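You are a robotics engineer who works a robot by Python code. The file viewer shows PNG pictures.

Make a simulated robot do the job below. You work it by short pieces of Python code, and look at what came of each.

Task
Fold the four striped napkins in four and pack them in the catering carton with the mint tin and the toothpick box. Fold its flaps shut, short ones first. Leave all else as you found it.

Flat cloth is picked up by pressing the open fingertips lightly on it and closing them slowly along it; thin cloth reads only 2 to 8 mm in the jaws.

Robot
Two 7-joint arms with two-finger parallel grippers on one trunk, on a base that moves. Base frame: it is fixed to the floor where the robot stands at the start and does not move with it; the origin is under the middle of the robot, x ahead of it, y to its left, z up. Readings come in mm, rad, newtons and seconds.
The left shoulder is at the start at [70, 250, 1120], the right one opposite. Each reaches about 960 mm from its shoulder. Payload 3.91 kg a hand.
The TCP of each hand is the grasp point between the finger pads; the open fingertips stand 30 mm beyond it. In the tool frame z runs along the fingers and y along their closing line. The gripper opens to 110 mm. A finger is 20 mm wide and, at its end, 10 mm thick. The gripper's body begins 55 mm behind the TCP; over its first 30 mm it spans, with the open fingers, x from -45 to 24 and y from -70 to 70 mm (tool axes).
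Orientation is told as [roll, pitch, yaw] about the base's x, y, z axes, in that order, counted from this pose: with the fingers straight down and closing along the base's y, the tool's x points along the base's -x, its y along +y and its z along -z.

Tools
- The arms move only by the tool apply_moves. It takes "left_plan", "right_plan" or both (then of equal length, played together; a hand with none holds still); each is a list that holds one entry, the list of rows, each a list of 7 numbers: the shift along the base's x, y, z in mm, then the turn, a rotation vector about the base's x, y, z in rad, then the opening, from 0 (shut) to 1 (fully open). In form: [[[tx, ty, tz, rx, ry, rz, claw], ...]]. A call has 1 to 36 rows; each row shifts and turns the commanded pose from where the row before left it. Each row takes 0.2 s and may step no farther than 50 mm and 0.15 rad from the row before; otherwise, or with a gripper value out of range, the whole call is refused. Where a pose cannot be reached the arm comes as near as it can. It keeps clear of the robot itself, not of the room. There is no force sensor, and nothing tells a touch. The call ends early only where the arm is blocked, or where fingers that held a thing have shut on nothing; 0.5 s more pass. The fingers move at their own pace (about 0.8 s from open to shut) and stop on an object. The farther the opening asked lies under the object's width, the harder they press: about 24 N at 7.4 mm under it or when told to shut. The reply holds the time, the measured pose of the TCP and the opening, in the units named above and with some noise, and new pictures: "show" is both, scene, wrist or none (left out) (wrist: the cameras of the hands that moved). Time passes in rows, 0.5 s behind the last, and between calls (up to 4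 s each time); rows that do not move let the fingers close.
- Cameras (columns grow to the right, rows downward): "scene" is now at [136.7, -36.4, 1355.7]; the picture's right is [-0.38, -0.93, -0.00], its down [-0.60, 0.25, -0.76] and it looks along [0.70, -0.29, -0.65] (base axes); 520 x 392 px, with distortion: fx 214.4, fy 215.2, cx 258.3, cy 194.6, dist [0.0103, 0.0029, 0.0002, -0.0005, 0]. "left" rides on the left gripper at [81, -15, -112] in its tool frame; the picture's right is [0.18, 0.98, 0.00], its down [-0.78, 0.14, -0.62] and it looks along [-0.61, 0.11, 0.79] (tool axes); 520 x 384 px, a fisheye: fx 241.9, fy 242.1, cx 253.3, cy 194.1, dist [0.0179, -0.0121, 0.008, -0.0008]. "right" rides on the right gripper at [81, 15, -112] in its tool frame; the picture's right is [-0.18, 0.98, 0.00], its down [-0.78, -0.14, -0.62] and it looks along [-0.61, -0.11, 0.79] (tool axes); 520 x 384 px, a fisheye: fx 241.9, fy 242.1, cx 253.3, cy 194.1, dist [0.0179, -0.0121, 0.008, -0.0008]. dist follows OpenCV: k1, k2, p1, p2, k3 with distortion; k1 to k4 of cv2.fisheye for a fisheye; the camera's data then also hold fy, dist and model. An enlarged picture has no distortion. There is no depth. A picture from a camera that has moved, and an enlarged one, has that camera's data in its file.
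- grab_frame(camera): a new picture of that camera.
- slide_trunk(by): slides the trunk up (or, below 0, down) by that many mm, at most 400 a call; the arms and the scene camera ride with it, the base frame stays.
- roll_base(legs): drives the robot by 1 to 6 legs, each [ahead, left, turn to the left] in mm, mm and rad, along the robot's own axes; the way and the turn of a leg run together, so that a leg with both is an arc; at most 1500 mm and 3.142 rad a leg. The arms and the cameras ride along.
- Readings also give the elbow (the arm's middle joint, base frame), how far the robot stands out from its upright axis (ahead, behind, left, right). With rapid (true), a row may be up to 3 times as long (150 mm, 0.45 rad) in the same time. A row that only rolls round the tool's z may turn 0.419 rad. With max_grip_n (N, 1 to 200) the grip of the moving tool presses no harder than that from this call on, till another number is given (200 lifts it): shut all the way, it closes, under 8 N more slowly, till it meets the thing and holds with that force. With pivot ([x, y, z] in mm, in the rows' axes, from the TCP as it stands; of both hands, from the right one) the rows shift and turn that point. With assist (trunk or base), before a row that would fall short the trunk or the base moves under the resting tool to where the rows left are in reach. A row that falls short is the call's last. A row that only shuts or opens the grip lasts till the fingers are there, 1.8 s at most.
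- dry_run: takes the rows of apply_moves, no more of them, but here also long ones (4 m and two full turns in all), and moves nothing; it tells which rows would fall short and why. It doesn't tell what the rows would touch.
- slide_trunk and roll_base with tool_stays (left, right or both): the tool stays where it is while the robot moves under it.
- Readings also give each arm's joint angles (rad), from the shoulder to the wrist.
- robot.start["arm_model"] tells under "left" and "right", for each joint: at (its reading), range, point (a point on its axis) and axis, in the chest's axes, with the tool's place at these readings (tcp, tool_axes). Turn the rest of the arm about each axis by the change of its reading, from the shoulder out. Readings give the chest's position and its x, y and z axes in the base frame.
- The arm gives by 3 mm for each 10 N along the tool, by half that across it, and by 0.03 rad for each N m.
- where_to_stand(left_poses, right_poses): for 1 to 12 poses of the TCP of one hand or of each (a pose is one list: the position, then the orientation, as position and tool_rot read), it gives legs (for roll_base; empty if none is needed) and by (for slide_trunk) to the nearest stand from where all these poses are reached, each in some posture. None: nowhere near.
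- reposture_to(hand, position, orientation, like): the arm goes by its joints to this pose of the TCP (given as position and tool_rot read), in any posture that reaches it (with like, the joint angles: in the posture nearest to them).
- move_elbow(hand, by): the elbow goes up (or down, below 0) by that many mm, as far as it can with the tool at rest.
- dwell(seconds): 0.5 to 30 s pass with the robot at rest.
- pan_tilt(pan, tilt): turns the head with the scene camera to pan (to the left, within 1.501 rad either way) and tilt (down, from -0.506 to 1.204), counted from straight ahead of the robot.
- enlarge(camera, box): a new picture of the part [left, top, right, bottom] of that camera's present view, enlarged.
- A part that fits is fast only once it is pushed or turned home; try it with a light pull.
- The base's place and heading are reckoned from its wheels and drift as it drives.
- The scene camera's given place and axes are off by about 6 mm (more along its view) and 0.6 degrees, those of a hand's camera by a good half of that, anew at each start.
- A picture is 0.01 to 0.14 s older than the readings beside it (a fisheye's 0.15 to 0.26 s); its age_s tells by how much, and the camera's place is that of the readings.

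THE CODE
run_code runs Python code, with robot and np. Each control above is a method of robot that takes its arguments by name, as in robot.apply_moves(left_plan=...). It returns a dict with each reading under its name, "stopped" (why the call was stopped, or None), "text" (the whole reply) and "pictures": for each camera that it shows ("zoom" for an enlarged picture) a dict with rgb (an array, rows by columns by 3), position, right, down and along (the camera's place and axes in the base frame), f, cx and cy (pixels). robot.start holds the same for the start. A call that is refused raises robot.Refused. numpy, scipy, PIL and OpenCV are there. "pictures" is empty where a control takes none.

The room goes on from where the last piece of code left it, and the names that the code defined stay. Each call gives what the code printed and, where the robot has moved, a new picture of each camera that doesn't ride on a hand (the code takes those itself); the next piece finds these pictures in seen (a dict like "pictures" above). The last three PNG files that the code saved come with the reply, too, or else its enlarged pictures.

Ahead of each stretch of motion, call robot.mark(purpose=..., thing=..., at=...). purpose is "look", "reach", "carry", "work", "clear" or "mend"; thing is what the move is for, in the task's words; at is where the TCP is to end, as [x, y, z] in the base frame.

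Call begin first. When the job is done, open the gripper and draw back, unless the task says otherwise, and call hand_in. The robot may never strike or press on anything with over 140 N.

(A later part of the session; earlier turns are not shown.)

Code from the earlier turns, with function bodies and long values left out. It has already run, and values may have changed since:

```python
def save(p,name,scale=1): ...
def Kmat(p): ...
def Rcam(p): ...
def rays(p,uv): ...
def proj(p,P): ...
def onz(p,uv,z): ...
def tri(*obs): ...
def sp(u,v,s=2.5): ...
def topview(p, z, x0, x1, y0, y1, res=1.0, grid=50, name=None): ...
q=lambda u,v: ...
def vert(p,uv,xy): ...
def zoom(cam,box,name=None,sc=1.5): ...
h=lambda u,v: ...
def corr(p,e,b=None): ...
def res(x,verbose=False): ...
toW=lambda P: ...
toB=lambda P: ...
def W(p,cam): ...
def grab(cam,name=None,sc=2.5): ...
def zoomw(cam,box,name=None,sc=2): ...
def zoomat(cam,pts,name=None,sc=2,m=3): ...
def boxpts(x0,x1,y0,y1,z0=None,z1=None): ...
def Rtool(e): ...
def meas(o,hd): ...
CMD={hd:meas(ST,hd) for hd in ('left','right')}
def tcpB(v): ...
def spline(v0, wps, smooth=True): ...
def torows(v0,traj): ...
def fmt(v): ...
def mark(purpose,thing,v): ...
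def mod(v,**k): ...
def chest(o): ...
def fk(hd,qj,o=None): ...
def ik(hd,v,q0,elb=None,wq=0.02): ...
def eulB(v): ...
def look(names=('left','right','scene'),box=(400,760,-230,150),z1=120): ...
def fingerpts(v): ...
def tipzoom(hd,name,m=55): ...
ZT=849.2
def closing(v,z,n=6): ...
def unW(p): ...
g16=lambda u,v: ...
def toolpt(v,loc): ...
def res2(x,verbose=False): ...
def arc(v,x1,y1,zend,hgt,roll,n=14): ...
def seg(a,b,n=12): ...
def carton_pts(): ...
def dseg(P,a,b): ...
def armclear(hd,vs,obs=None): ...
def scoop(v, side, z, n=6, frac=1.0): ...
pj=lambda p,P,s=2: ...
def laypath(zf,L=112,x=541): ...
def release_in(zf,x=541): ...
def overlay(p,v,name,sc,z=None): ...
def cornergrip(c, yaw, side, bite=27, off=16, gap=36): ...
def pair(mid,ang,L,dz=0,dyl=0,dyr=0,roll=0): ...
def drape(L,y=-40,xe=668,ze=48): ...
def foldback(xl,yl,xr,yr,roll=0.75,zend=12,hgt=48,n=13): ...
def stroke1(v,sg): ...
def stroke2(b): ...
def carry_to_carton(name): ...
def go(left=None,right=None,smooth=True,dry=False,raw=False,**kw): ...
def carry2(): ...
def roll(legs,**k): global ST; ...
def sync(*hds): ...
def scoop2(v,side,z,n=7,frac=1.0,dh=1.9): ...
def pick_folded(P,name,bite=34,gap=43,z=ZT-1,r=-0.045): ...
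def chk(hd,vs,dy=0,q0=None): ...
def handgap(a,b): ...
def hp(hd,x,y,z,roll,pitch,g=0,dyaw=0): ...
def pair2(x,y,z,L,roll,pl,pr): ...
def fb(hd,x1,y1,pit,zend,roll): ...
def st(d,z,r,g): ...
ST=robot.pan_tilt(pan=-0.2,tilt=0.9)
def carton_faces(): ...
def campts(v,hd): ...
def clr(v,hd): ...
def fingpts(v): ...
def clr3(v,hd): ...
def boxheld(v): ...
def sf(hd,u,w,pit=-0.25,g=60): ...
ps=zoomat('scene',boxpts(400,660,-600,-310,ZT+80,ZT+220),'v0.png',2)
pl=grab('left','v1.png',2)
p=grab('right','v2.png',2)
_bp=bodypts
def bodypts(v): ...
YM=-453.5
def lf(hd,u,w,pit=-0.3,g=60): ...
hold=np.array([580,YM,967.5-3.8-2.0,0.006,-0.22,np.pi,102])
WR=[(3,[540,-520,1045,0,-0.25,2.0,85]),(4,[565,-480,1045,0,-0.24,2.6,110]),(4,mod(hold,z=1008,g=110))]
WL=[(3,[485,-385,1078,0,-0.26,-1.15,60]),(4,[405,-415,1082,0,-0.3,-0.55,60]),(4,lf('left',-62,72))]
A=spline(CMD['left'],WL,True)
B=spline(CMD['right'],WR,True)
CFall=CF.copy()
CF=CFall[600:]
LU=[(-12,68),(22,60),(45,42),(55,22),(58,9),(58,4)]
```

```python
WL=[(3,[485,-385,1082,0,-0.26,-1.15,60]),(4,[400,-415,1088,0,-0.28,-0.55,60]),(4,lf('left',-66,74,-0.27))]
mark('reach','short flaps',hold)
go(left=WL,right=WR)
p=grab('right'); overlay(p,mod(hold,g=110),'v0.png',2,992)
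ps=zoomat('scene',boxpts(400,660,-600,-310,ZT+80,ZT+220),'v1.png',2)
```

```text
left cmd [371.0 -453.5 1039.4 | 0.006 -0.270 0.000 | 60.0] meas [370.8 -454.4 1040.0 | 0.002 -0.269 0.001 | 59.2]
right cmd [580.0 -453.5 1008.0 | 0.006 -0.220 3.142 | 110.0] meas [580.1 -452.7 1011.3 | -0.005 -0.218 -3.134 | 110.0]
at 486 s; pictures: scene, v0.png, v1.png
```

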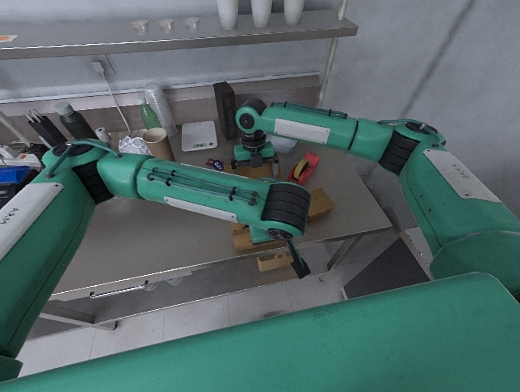

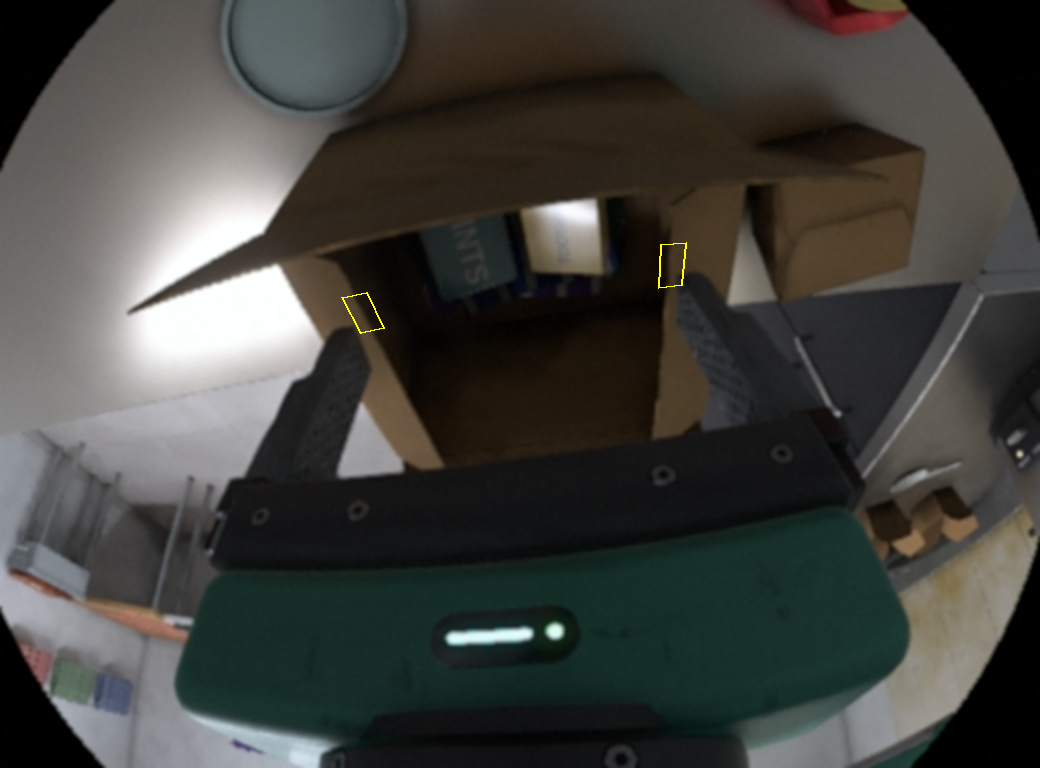

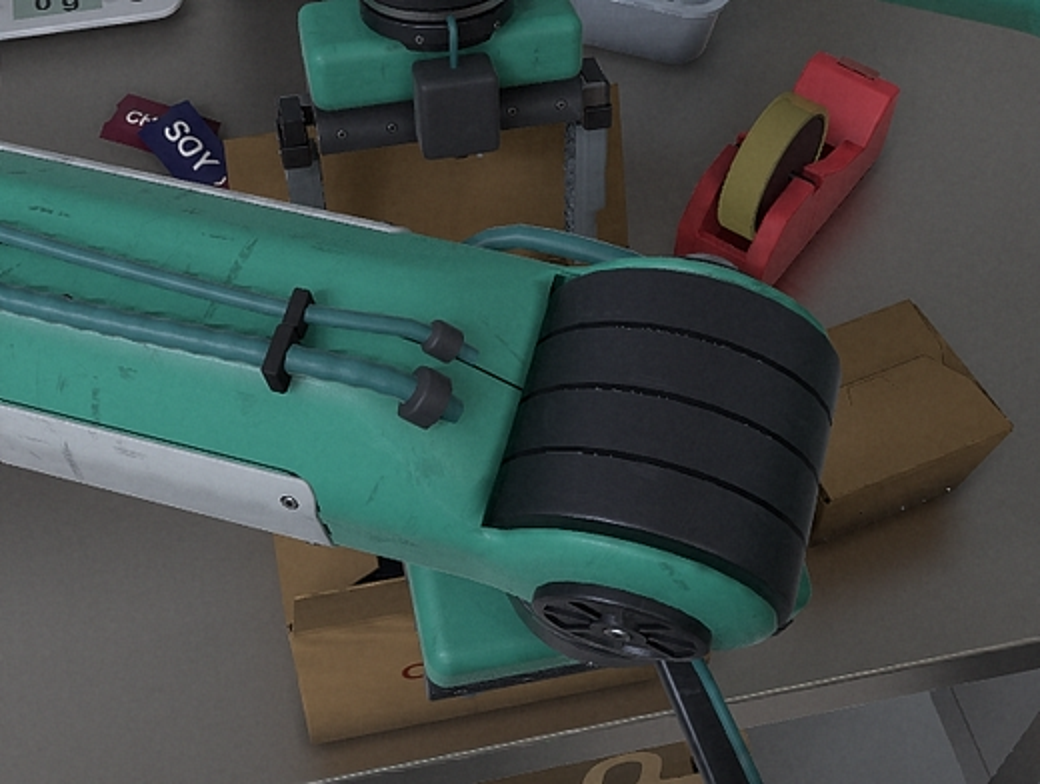

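```python
hold=np.array([580,-452.5,962.5,0.008,-0.22,np.pi,105])
mark('work','short flaps',hold)
go(right=[(2,mod(hold,z=990,g=110)),(3,mod(hold,z=972,g=107)),(2,hold)])
p=grab('right','v0.png',2)
pl=grab('left','v1.png',2)
```

```text
right cmd [580.0 -452.5 962.5 | 0.008 -0.220 3.142 | 105.0] meas [580.9 -452.0 967.2 | 0.000 -0.222 -3.134 | 104.0]
at 488 s; pictures: scene, v0.png, v1.png
```

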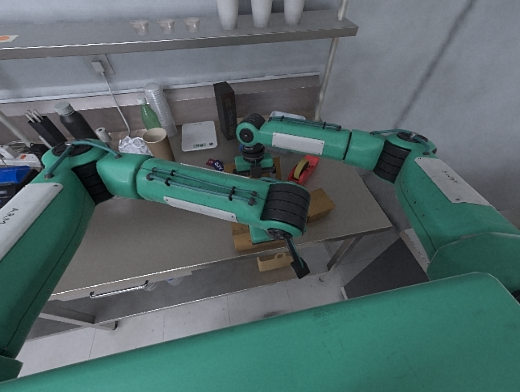

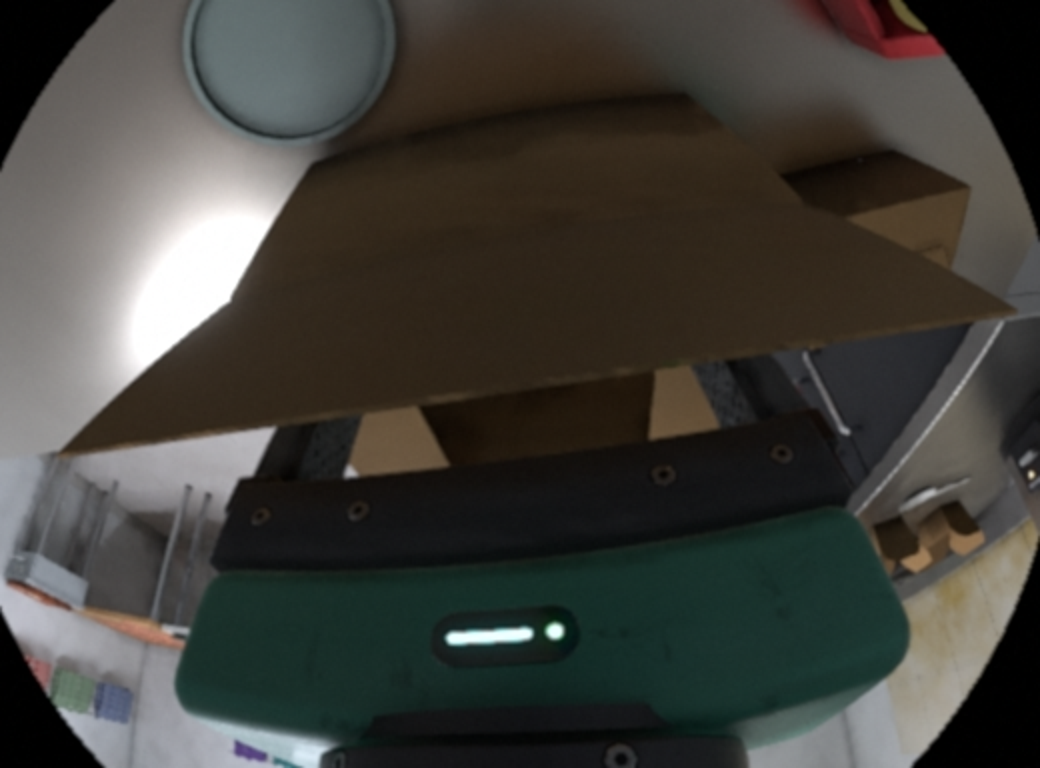

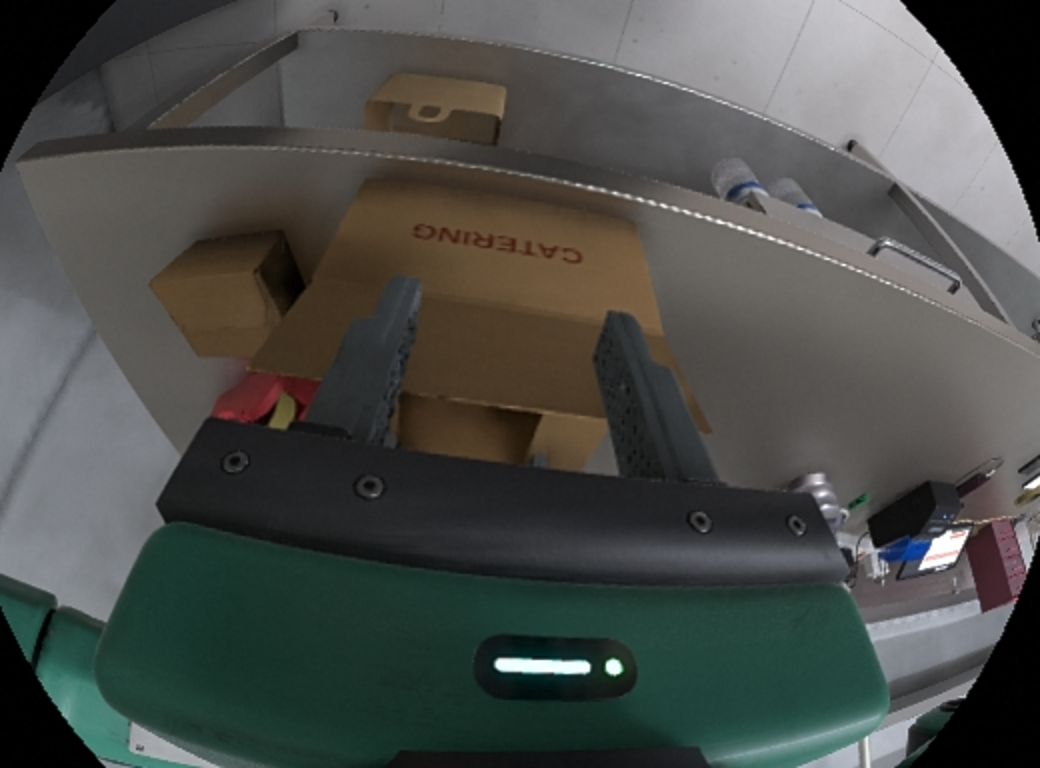

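```python
LU=[(3,(-12,68,-0.3)),(2,(22,60,-0.33)),(2,(43,41,-0.36)),(2,(52,20,-0.38)),(2,(53,6,-0.38))]
print([float(handgap(lf('left',*q_),CMD['right'])) for n,q_ in LU])
mark('work','long flaps',lf('left',*LU[-1][1]))
go(left=[(n,lf('left',*q_)) for n,q_ in LU])
pl=grab('left','v0.png',2); p=grab('right','v1.png',2)
ps=zoomat('scene',boxpts(400,660,-600,-310,ZT,ZT+220),'v2.png',2)
print(fmt(meas(ST,'right')))
```

```text
[94.5, 63.6, 42.6, 31.9, 28.9]
left cmd [490.0 -453.5 971.4 | 0.006 -0.380 0.000 | 60.0] meas [489.8 -454.0 972.3 | -0.004 -0.377 0.001 | 59.2]
[580.9 -452.1 967.1 | 0.000 -0.222 -3.134 | 104.0]
at 491 s; pictures: scene, v0.png, v1.png, v2.png
```

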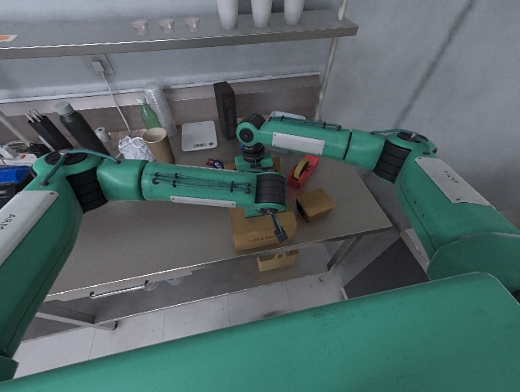

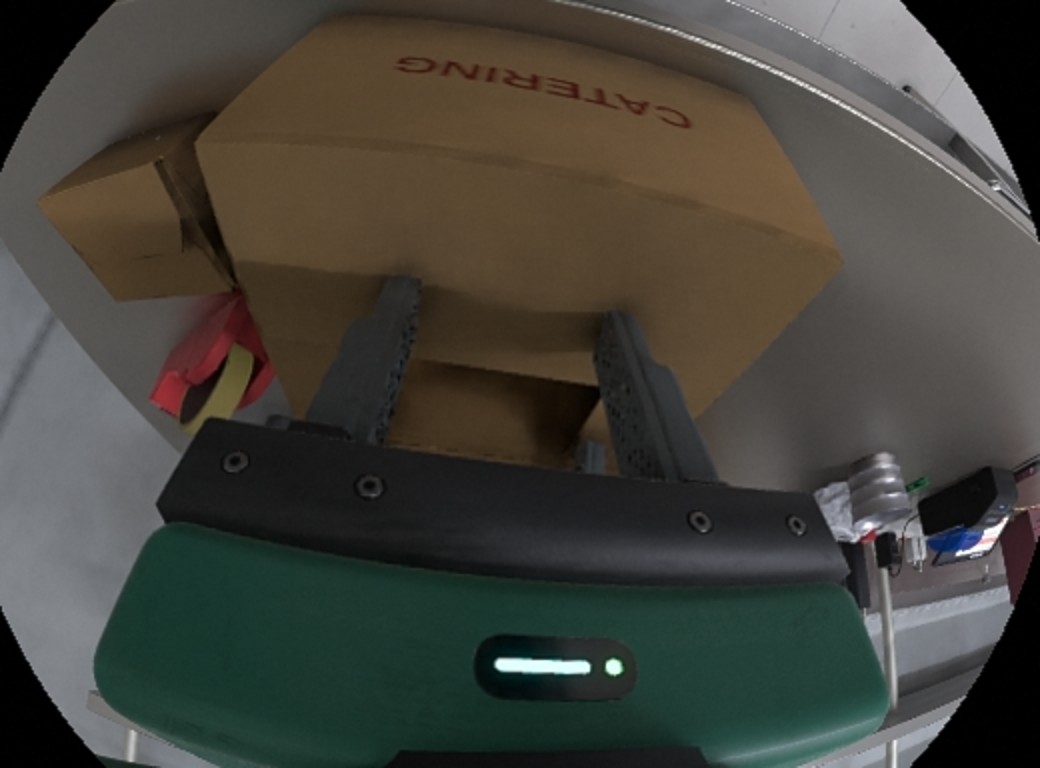

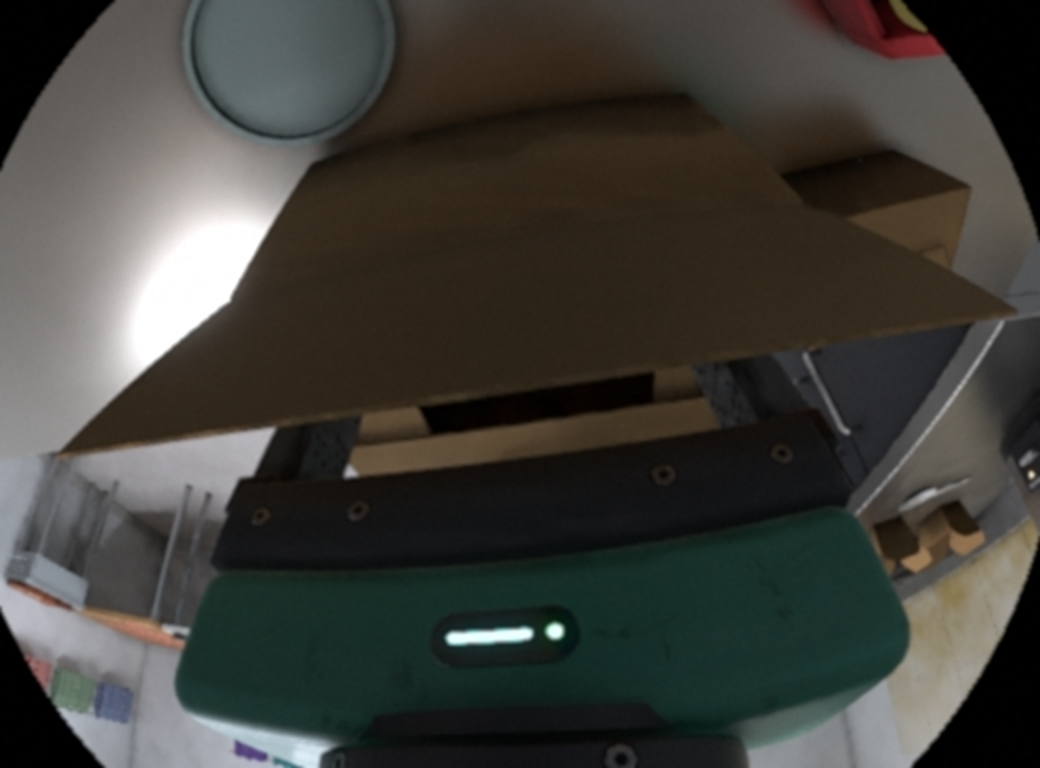

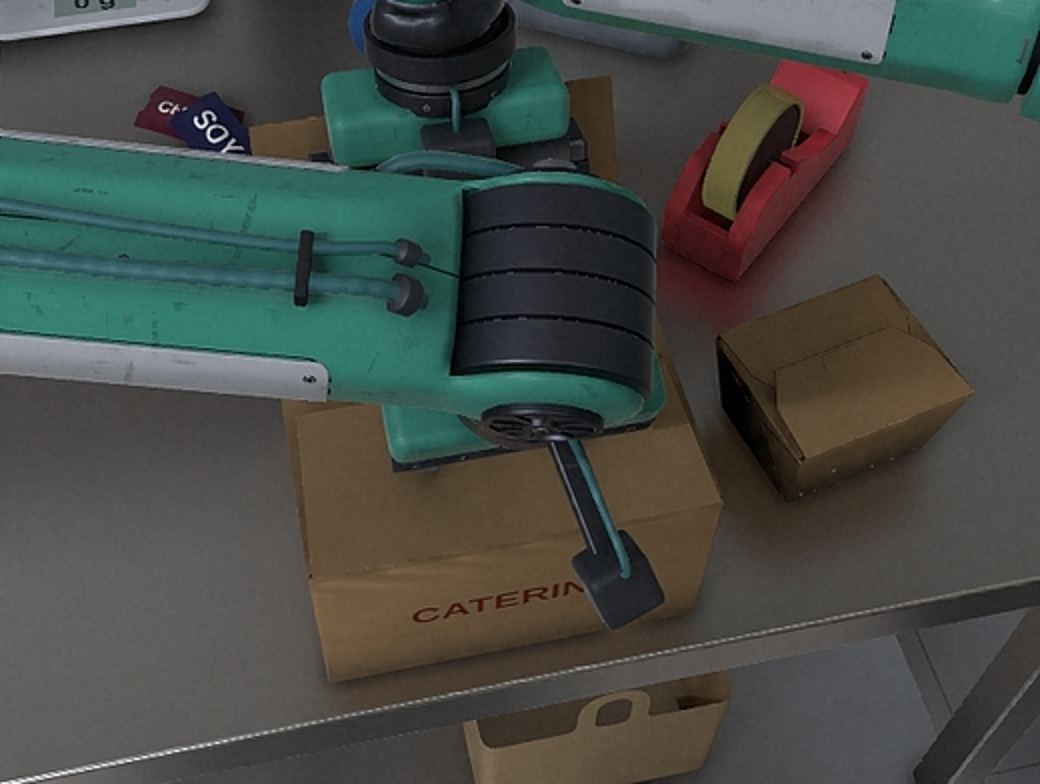

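```python
import inspect
print(fmt(CMD['left']), fmt(CMD['right']))
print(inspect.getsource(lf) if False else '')
for u,w,p in [(-62,110,-0.3),(-62,70,-0.3),(-12,68,-0.3),(22,60,-0.33),(43,41,-0.36),(52,20,-0.38),(53,6,-0.38),(45,6,-0.38),(45,6,-0.45)]:
    v=lf('right',u,w,p)
    print(u,w,p,fmt(v),'gap',handgap(CMD['left'],v))
p=grab('scene','s0.png',2)
p=grab('left','l0.png',2)
p=grab('right','r0.png',2)
```

```text
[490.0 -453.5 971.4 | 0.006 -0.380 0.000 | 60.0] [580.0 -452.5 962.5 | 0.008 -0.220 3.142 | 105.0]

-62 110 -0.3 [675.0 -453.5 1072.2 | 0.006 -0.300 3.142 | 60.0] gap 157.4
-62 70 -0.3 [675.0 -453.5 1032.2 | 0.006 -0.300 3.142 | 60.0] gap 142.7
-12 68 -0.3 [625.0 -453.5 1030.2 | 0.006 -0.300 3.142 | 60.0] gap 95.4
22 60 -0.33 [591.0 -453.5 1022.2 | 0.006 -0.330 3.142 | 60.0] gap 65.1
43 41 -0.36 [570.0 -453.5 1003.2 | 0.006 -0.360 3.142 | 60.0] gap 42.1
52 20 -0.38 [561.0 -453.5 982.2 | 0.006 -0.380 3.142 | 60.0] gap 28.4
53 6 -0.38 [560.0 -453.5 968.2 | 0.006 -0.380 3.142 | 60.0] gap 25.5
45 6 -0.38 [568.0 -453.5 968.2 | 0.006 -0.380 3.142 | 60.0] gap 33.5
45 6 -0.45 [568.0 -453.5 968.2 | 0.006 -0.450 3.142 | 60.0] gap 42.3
at 491 s; pictures: s0.png, l0.png, r0.png
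```

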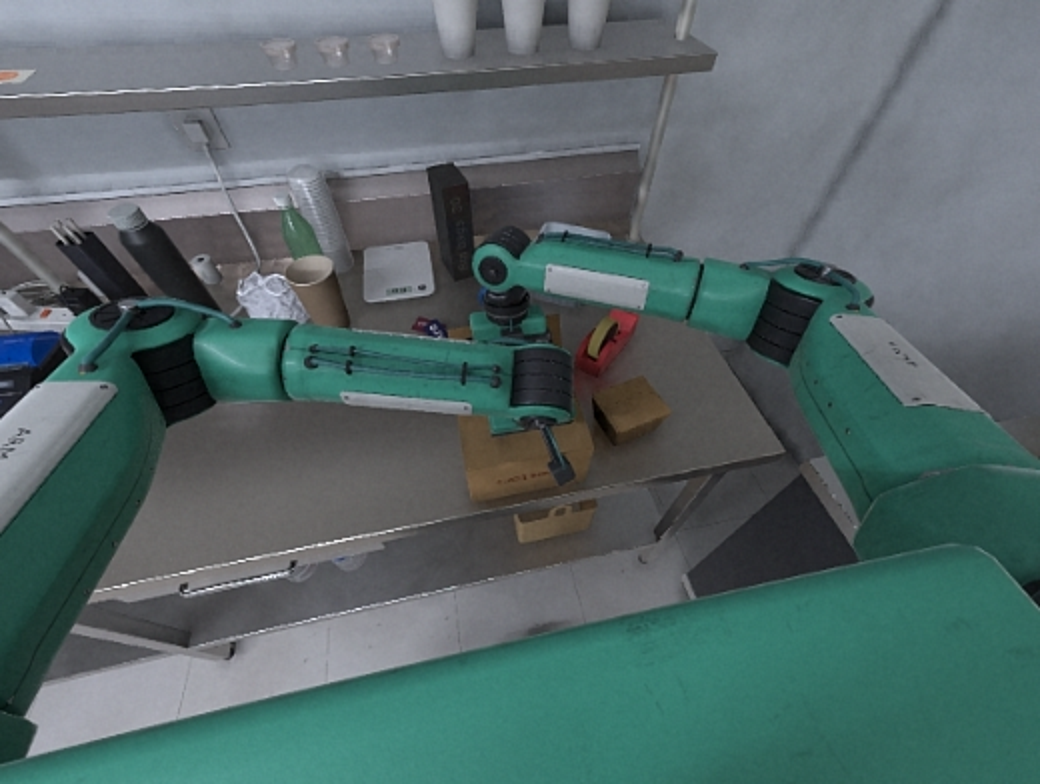

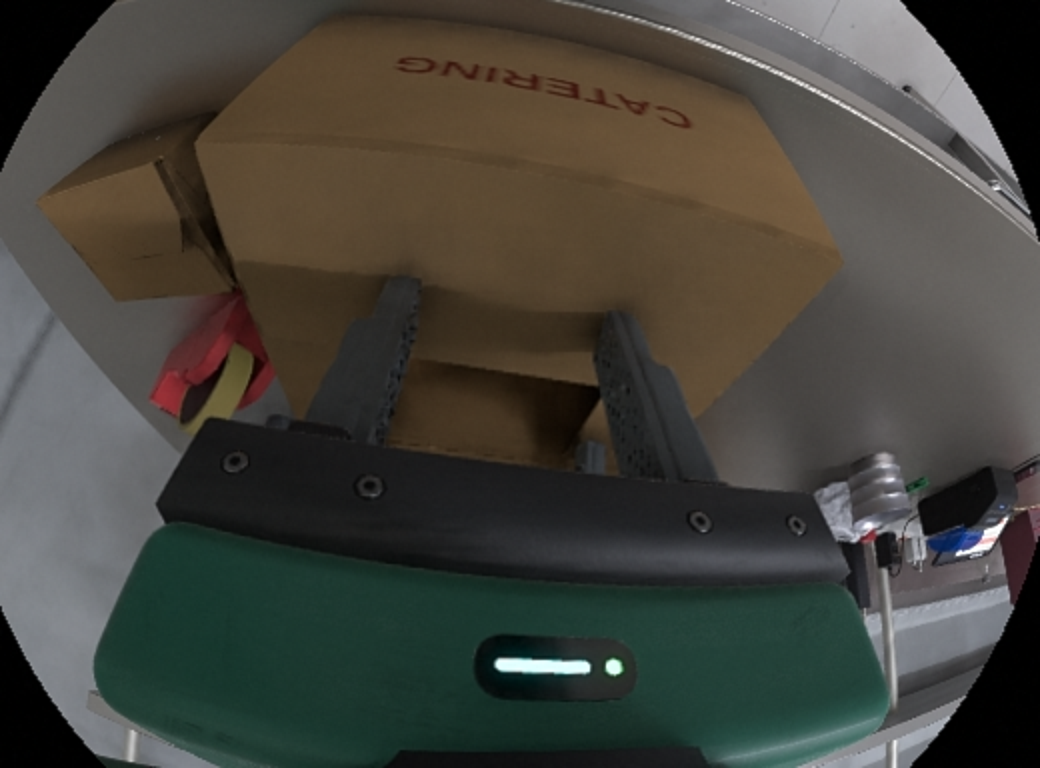

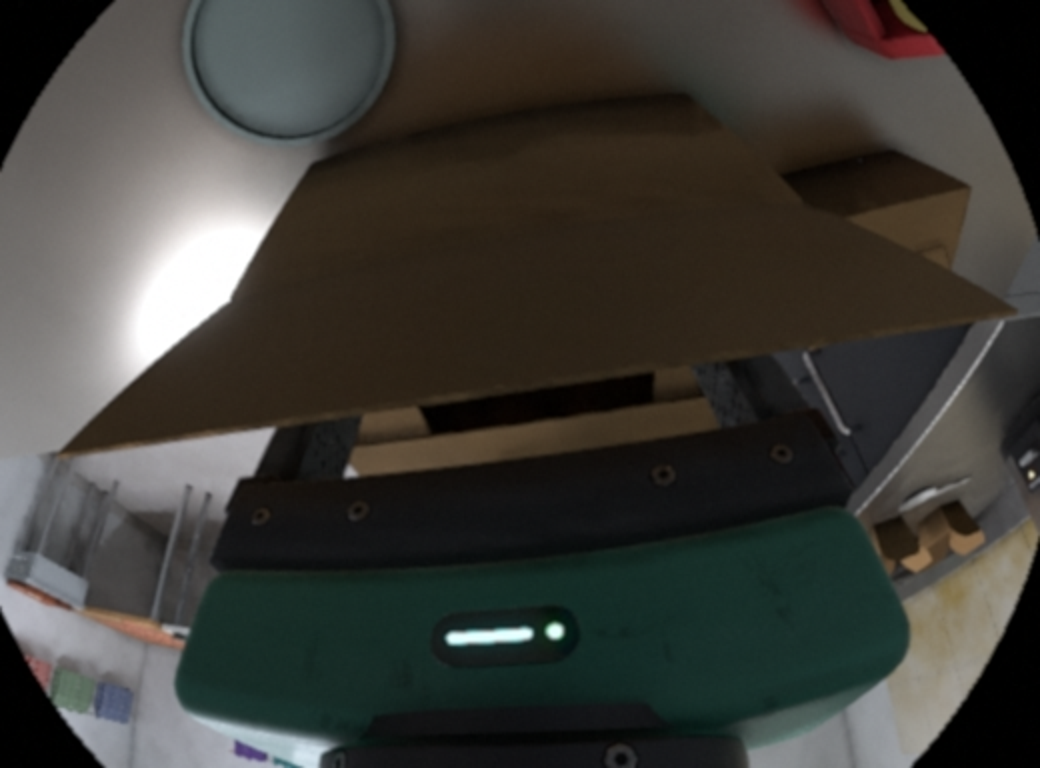

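```python
import inspect
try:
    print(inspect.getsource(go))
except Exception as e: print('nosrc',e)
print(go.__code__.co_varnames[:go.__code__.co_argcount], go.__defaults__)
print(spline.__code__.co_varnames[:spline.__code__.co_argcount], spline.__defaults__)
R0=CMD['right']
path=[mod(R0,x=584,z=995,g=95),mod(R0,x=596,z=1040,g=75,p=-0.24),mod(R0,x=618,z=1072,g=60,p=-0.26),mod(lf('right',-40,118),p=-0.28),lf('right',-62,100),lf('right',-62,70)]
prev=R0
for v in path:
    for t in (0.5,1.0):
        q=np.array(prev)*(1-t)+np.array(v)*t
        print(fmt(q),'hg',handgap(CMD['left'],q),'clr',clr3(q,'right'))
    prev=v
print(CF if len(str(CF))<2000 else type(CF))
```

```text
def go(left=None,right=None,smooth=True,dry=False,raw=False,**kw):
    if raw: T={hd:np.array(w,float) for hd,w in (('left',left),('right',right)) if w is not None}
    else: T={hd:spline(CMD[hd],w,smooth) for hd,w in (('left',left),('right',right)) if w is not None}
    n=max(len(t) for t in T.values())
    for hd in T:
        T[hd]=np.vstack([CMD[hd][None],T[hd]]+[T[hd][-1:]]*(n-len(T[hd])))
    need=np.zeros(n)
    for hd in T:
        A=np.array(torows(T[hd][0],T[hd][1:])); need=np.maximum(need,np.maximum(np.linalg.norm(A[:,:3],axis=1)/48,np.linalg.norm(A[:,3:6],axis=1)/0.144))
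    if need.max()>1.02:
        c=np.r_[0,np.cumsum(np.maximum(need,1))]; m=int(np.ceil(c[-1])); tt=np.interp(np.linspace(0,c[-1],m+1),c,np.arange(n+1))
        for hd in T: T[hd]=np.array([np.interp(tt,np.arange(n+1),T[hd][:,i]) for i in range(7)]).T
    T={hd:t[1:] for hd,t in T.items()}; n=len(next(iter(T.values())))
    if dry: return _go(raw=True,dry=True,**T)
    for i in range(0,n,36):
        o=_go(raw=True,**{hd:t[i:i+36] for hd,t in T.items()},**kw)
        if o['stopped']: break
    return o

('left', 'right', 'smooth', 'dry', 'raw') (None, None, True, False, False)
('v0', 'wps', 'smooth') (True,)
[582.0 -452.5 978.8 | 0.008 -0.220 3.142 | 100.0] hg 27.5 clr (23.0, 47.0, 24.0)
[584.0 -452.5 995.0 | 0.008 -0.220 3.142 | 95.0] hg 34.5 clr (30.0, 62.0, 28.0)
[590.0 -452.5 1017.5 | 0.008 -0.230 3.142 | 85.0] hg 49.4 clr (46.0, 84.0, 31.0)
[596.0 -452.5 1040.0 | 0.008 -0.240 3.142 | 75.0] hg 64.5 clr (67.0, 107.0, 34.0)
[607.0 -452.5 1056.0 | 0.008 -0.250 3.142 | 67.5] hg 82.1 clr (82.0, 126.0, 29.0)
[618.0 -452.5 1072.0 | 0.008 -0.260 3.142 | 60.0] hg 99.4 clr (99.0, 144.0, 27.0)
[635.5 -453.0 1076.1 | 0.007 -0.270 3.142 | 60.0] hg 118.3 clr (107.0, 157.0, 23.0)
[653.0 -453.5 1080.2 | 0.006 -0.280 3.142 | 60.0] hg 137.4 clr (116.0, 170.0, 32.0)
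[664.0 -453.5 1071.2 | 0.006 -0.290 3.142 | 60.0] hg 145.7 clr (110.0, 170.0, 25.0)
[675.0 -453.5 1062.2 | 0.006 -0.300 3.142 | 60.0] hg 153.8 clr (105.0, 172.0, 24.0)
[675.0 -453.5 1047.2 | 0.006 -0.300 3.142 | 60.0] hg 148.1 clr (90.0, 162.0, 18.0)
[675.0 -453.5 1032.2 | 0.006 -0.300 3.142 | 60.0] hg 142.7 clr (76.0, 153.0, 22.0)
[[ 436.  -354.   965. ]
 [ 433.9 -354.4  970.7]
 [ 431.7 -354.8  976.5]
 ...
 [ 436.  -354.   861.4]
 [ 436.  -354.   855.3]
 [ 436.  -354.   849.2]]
at 491 s; pictures: none, as the robot has not moved
```

```python
mark('reach','far long flap of the carton',path[-1])
o=go(right=[(2,path[0]),(2,path[1]),(1,path[2]),(1,path[3]),(1,path[4]),(2,path[5])])
print(o['stopped'],fmt(meas(ST,'left')),fmt(meas(ST,'right')))
p=grab('left','l0.png',2)
p=grab('right','r0.png',2)
```

```text
right cmd [675.0 -453.5 1032.2 | 0.006 -0.300 3.142 | 60.0] meas [675.9 -453.2 1035.5 | -0.006 -0.302 -3.134 | 71.1]
None [490.1 -454.4 972.2 | -0.003 -0.375 0.001 | 59.2] [675.9 -453.2 1035.5 | -0.006 -0.302 -3.134 | 71.1]
at 493 s; pictures: scene, l0.png, r0.png
```

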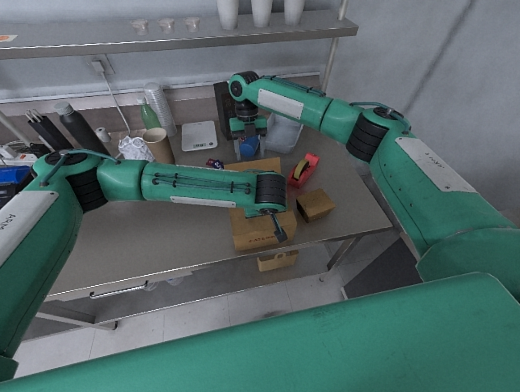

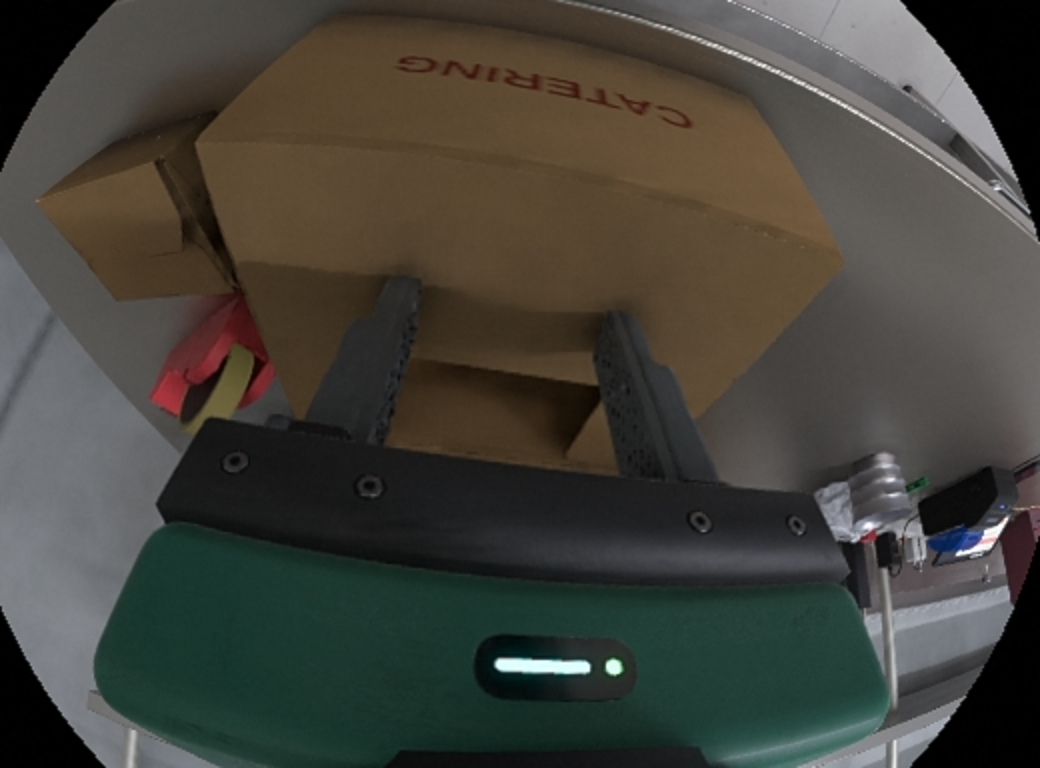

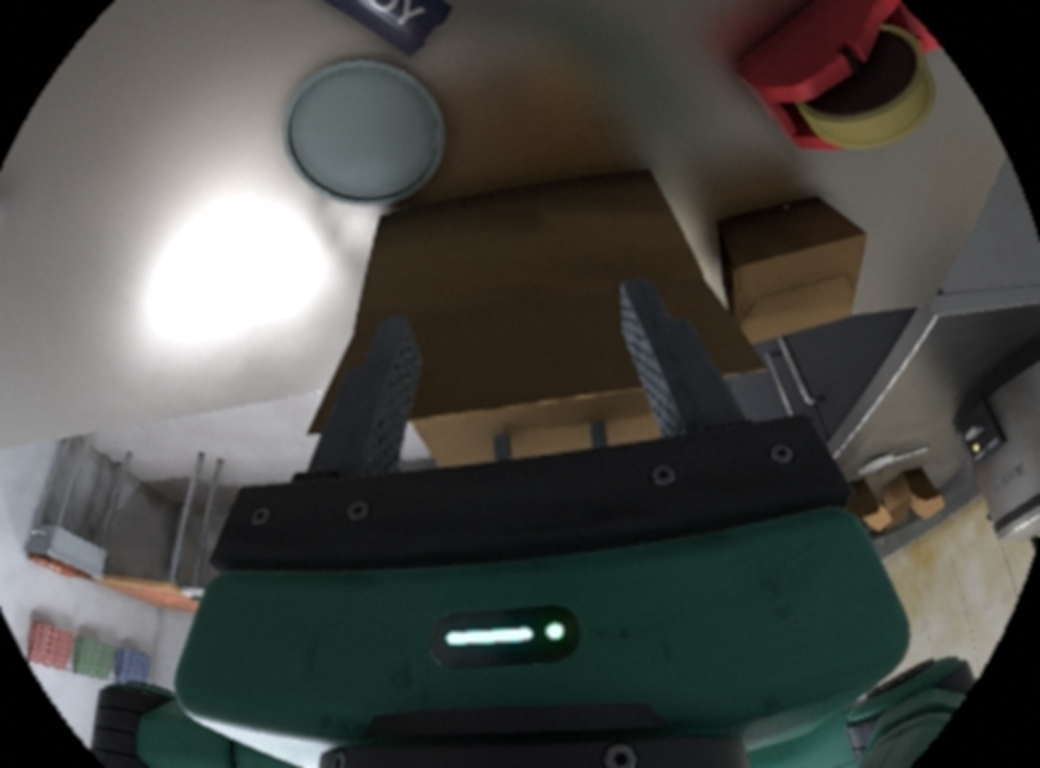

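```python
pts=[lf('right',-12,68,-0.3),lf('right',22,60,-0.33),lf('right',41,41,-0.36),lf('right',49,20,-0.38),lf('right',50,7,-0.38)]
print([handgap(CMD['left'],v) for v in pts])
mark('work','far long flap of the carton',pts[-1])
o=go(right=[(4,pts[0]),(3,pts[1]),(2,pts[2]),(2,pts[3]),(2,pts[4])])
print(o['stopped'],fmt(meas(ST,'left')),fmt(meas(ST,'right')))
p=grab('left','l0.png',2)
p=grab('right','r0.png',2)
```

```text
[np.float64(95.4), np.float64(65.1), np.float64(44.0), np.float64(31.2), np.float64(28.4)]
right cmd [563.0 -453.5 969.2 | 0.006 -0.380 3.142 | 60.0] meas [563.5 -452.9 973.0 | -0.005 -0.379 -3.134 | 59.2]
None [490.0 -454.5 972.2 | -0.003 -0.375 0.001 | 59.2] [563.5 -452.9 973.0 | -0.005 -0.379 -3.134 | 59.2]
at 496 s; pictures: scene, l0.png, r0.png
```

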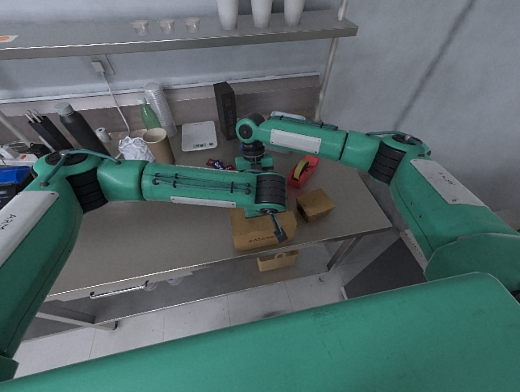

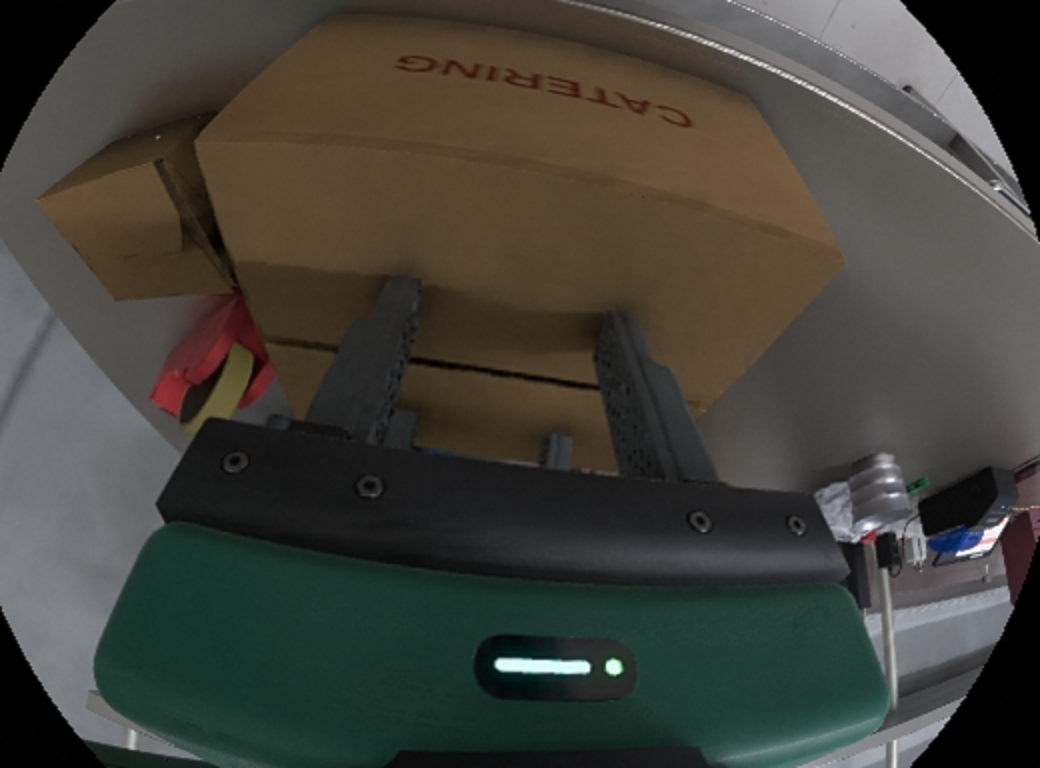

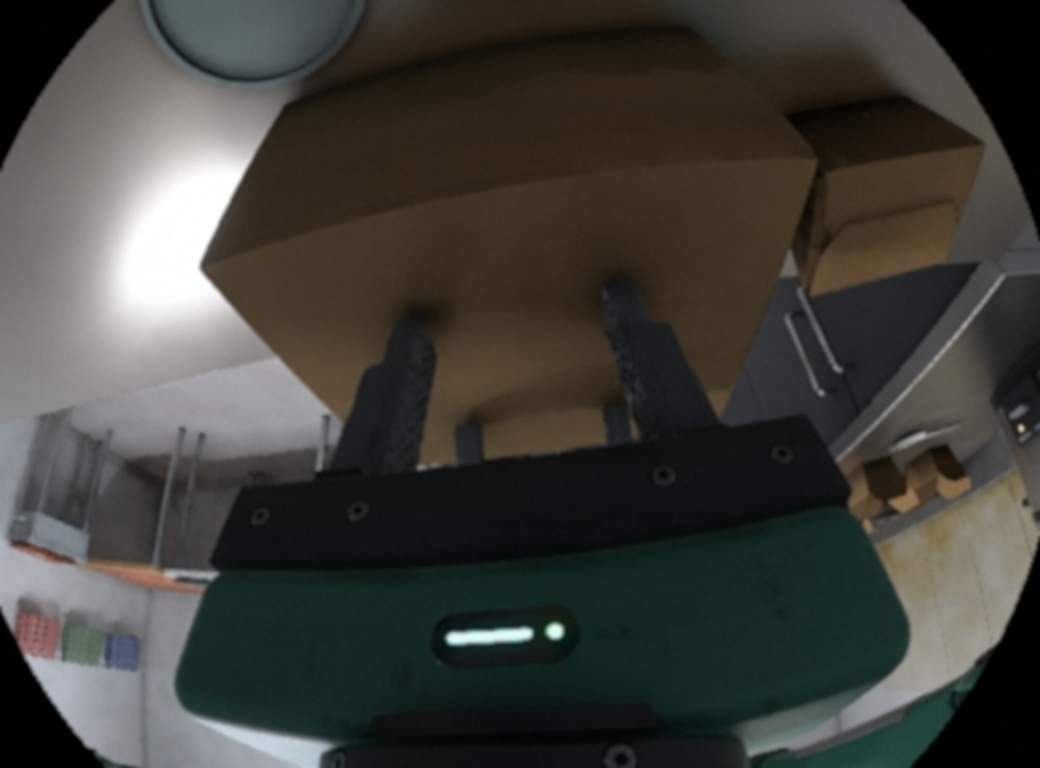

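```python
L1=lf('left',53,2.5,-0.38); R1=lf('right',50,1.5,-0.38)
mark('work','long flaps of the carton',R1)
o=go(left=[(3,L1)],right=[(3,R1)])
print(o['stopped'],fmt(meas(ST,'left')),fmt(meas(ST,'right')))
p=grab('left','l0.png',2)
p=grab('right','r0.png',2)
```

```text
left cmd [490.0 -453.5 967.9 | 0.006 -0.380 0.000 | 60.0] meas [490.1 -454.3 971.1 | -0.002 -0.379 0.001 | 59.2]
right cmd [563.0 -453.5 963.7 | 0.006 -0.380 3.142 | 60.0] meas [563.1 -452.7 970.7 | -0.004 -0.377 -3.134 | 59.0]
None [490.1 -454.3 971.1 | -0.002 -0.379 0.001 | 59.2] [563.1 -452.7 970.7 | -0.004 -0.377 -3.134 | 59.0]
at 497 s; pictures: scene, l0.png, r0.png
```

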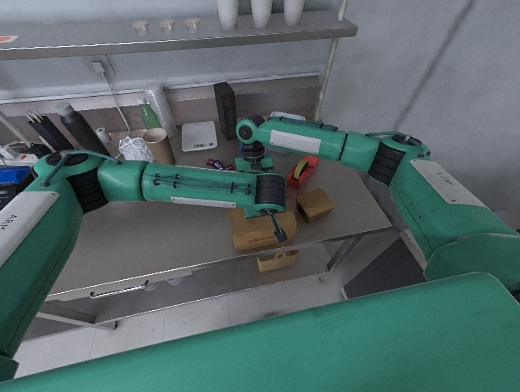

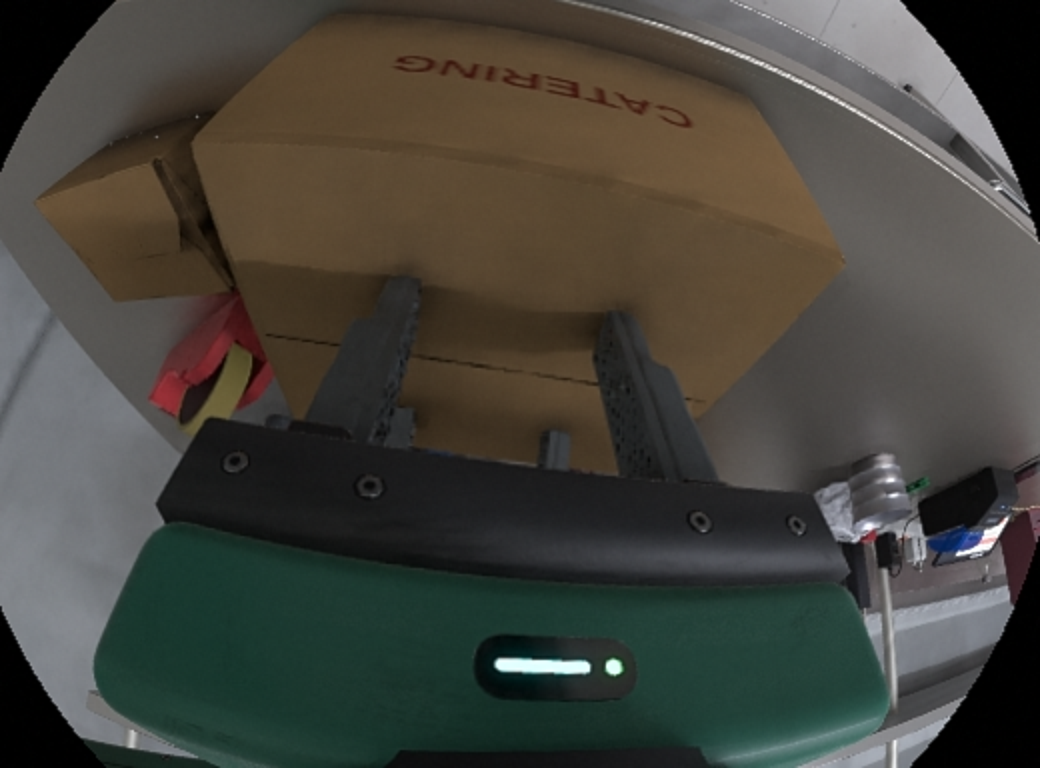

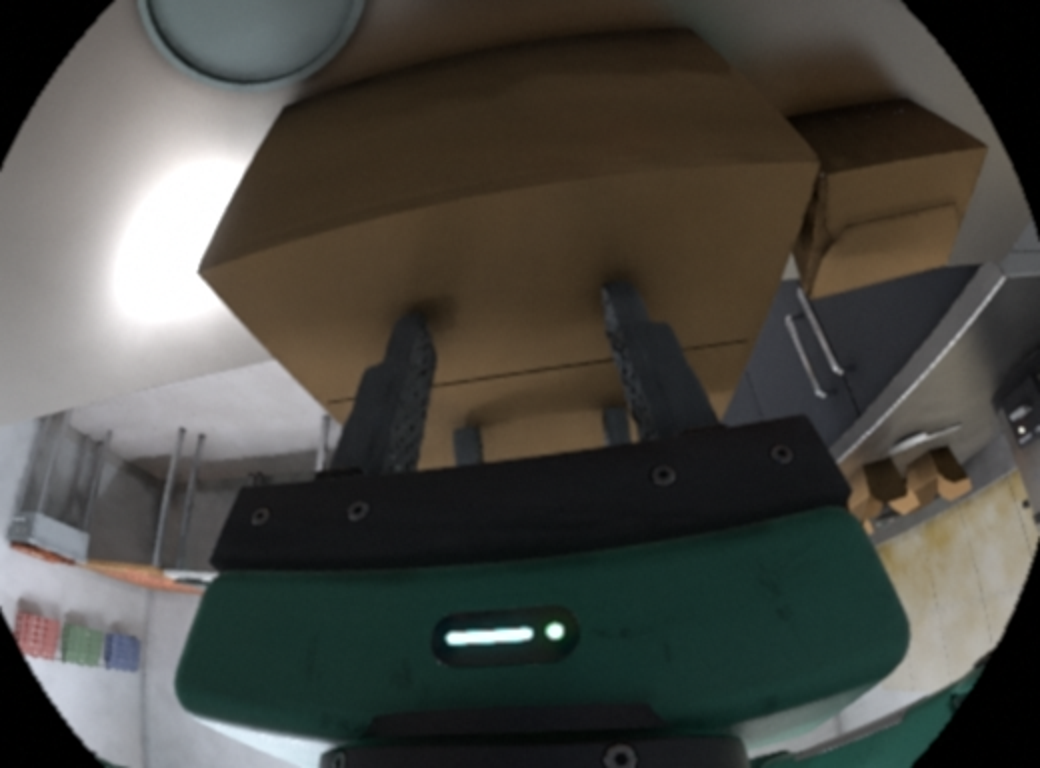

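```python
o=robot.dwell(seconds=4)
L2=lf('left',48,62,-0.38); R2=lf('right',46,62,-0.38)
mark('clear','long flaps of the carton',R2)
o=go(left=[(4,lf('left',53,18,-0.38)),(5,L2)],right=[(4,lf('right',50,18,-0.38)),(5,R2)])
print(o['stopped'],fmt(meas(ST,'left')),fmt(meas(ST,'right')))
pl=grab('left','l0.png',2)
pr=grab('right','r0.png',2)
ps=zoomat('scene',boxpts(420,630,-570,-340,849,1020),'s0.png',2)
```

```text
left cmd [485.0 -453.5 1027.4 | 0.006 -0.380 0.000 | 60.0] meas [485.0 -454.9 1027.9 | -0.003 -0.377 0.003 | 59.2]
right cmd [567.0 -453.5 1024.2 | 0.006 -0.380 3.142 | 60.0] meas [566.8 -452.6 1027.9 | -0.004 -0.379 -3.134 | 59.2]
None [485.0 -454.9 1027.9 | -0.003 -0.377 0.003 | 59.2] [566.8 -452.6 1027.9 | -0.004 -0.379 -3.134 | 59.2]
at 503 s; pictures: scene, l0.png, r0.png, s0.png
```

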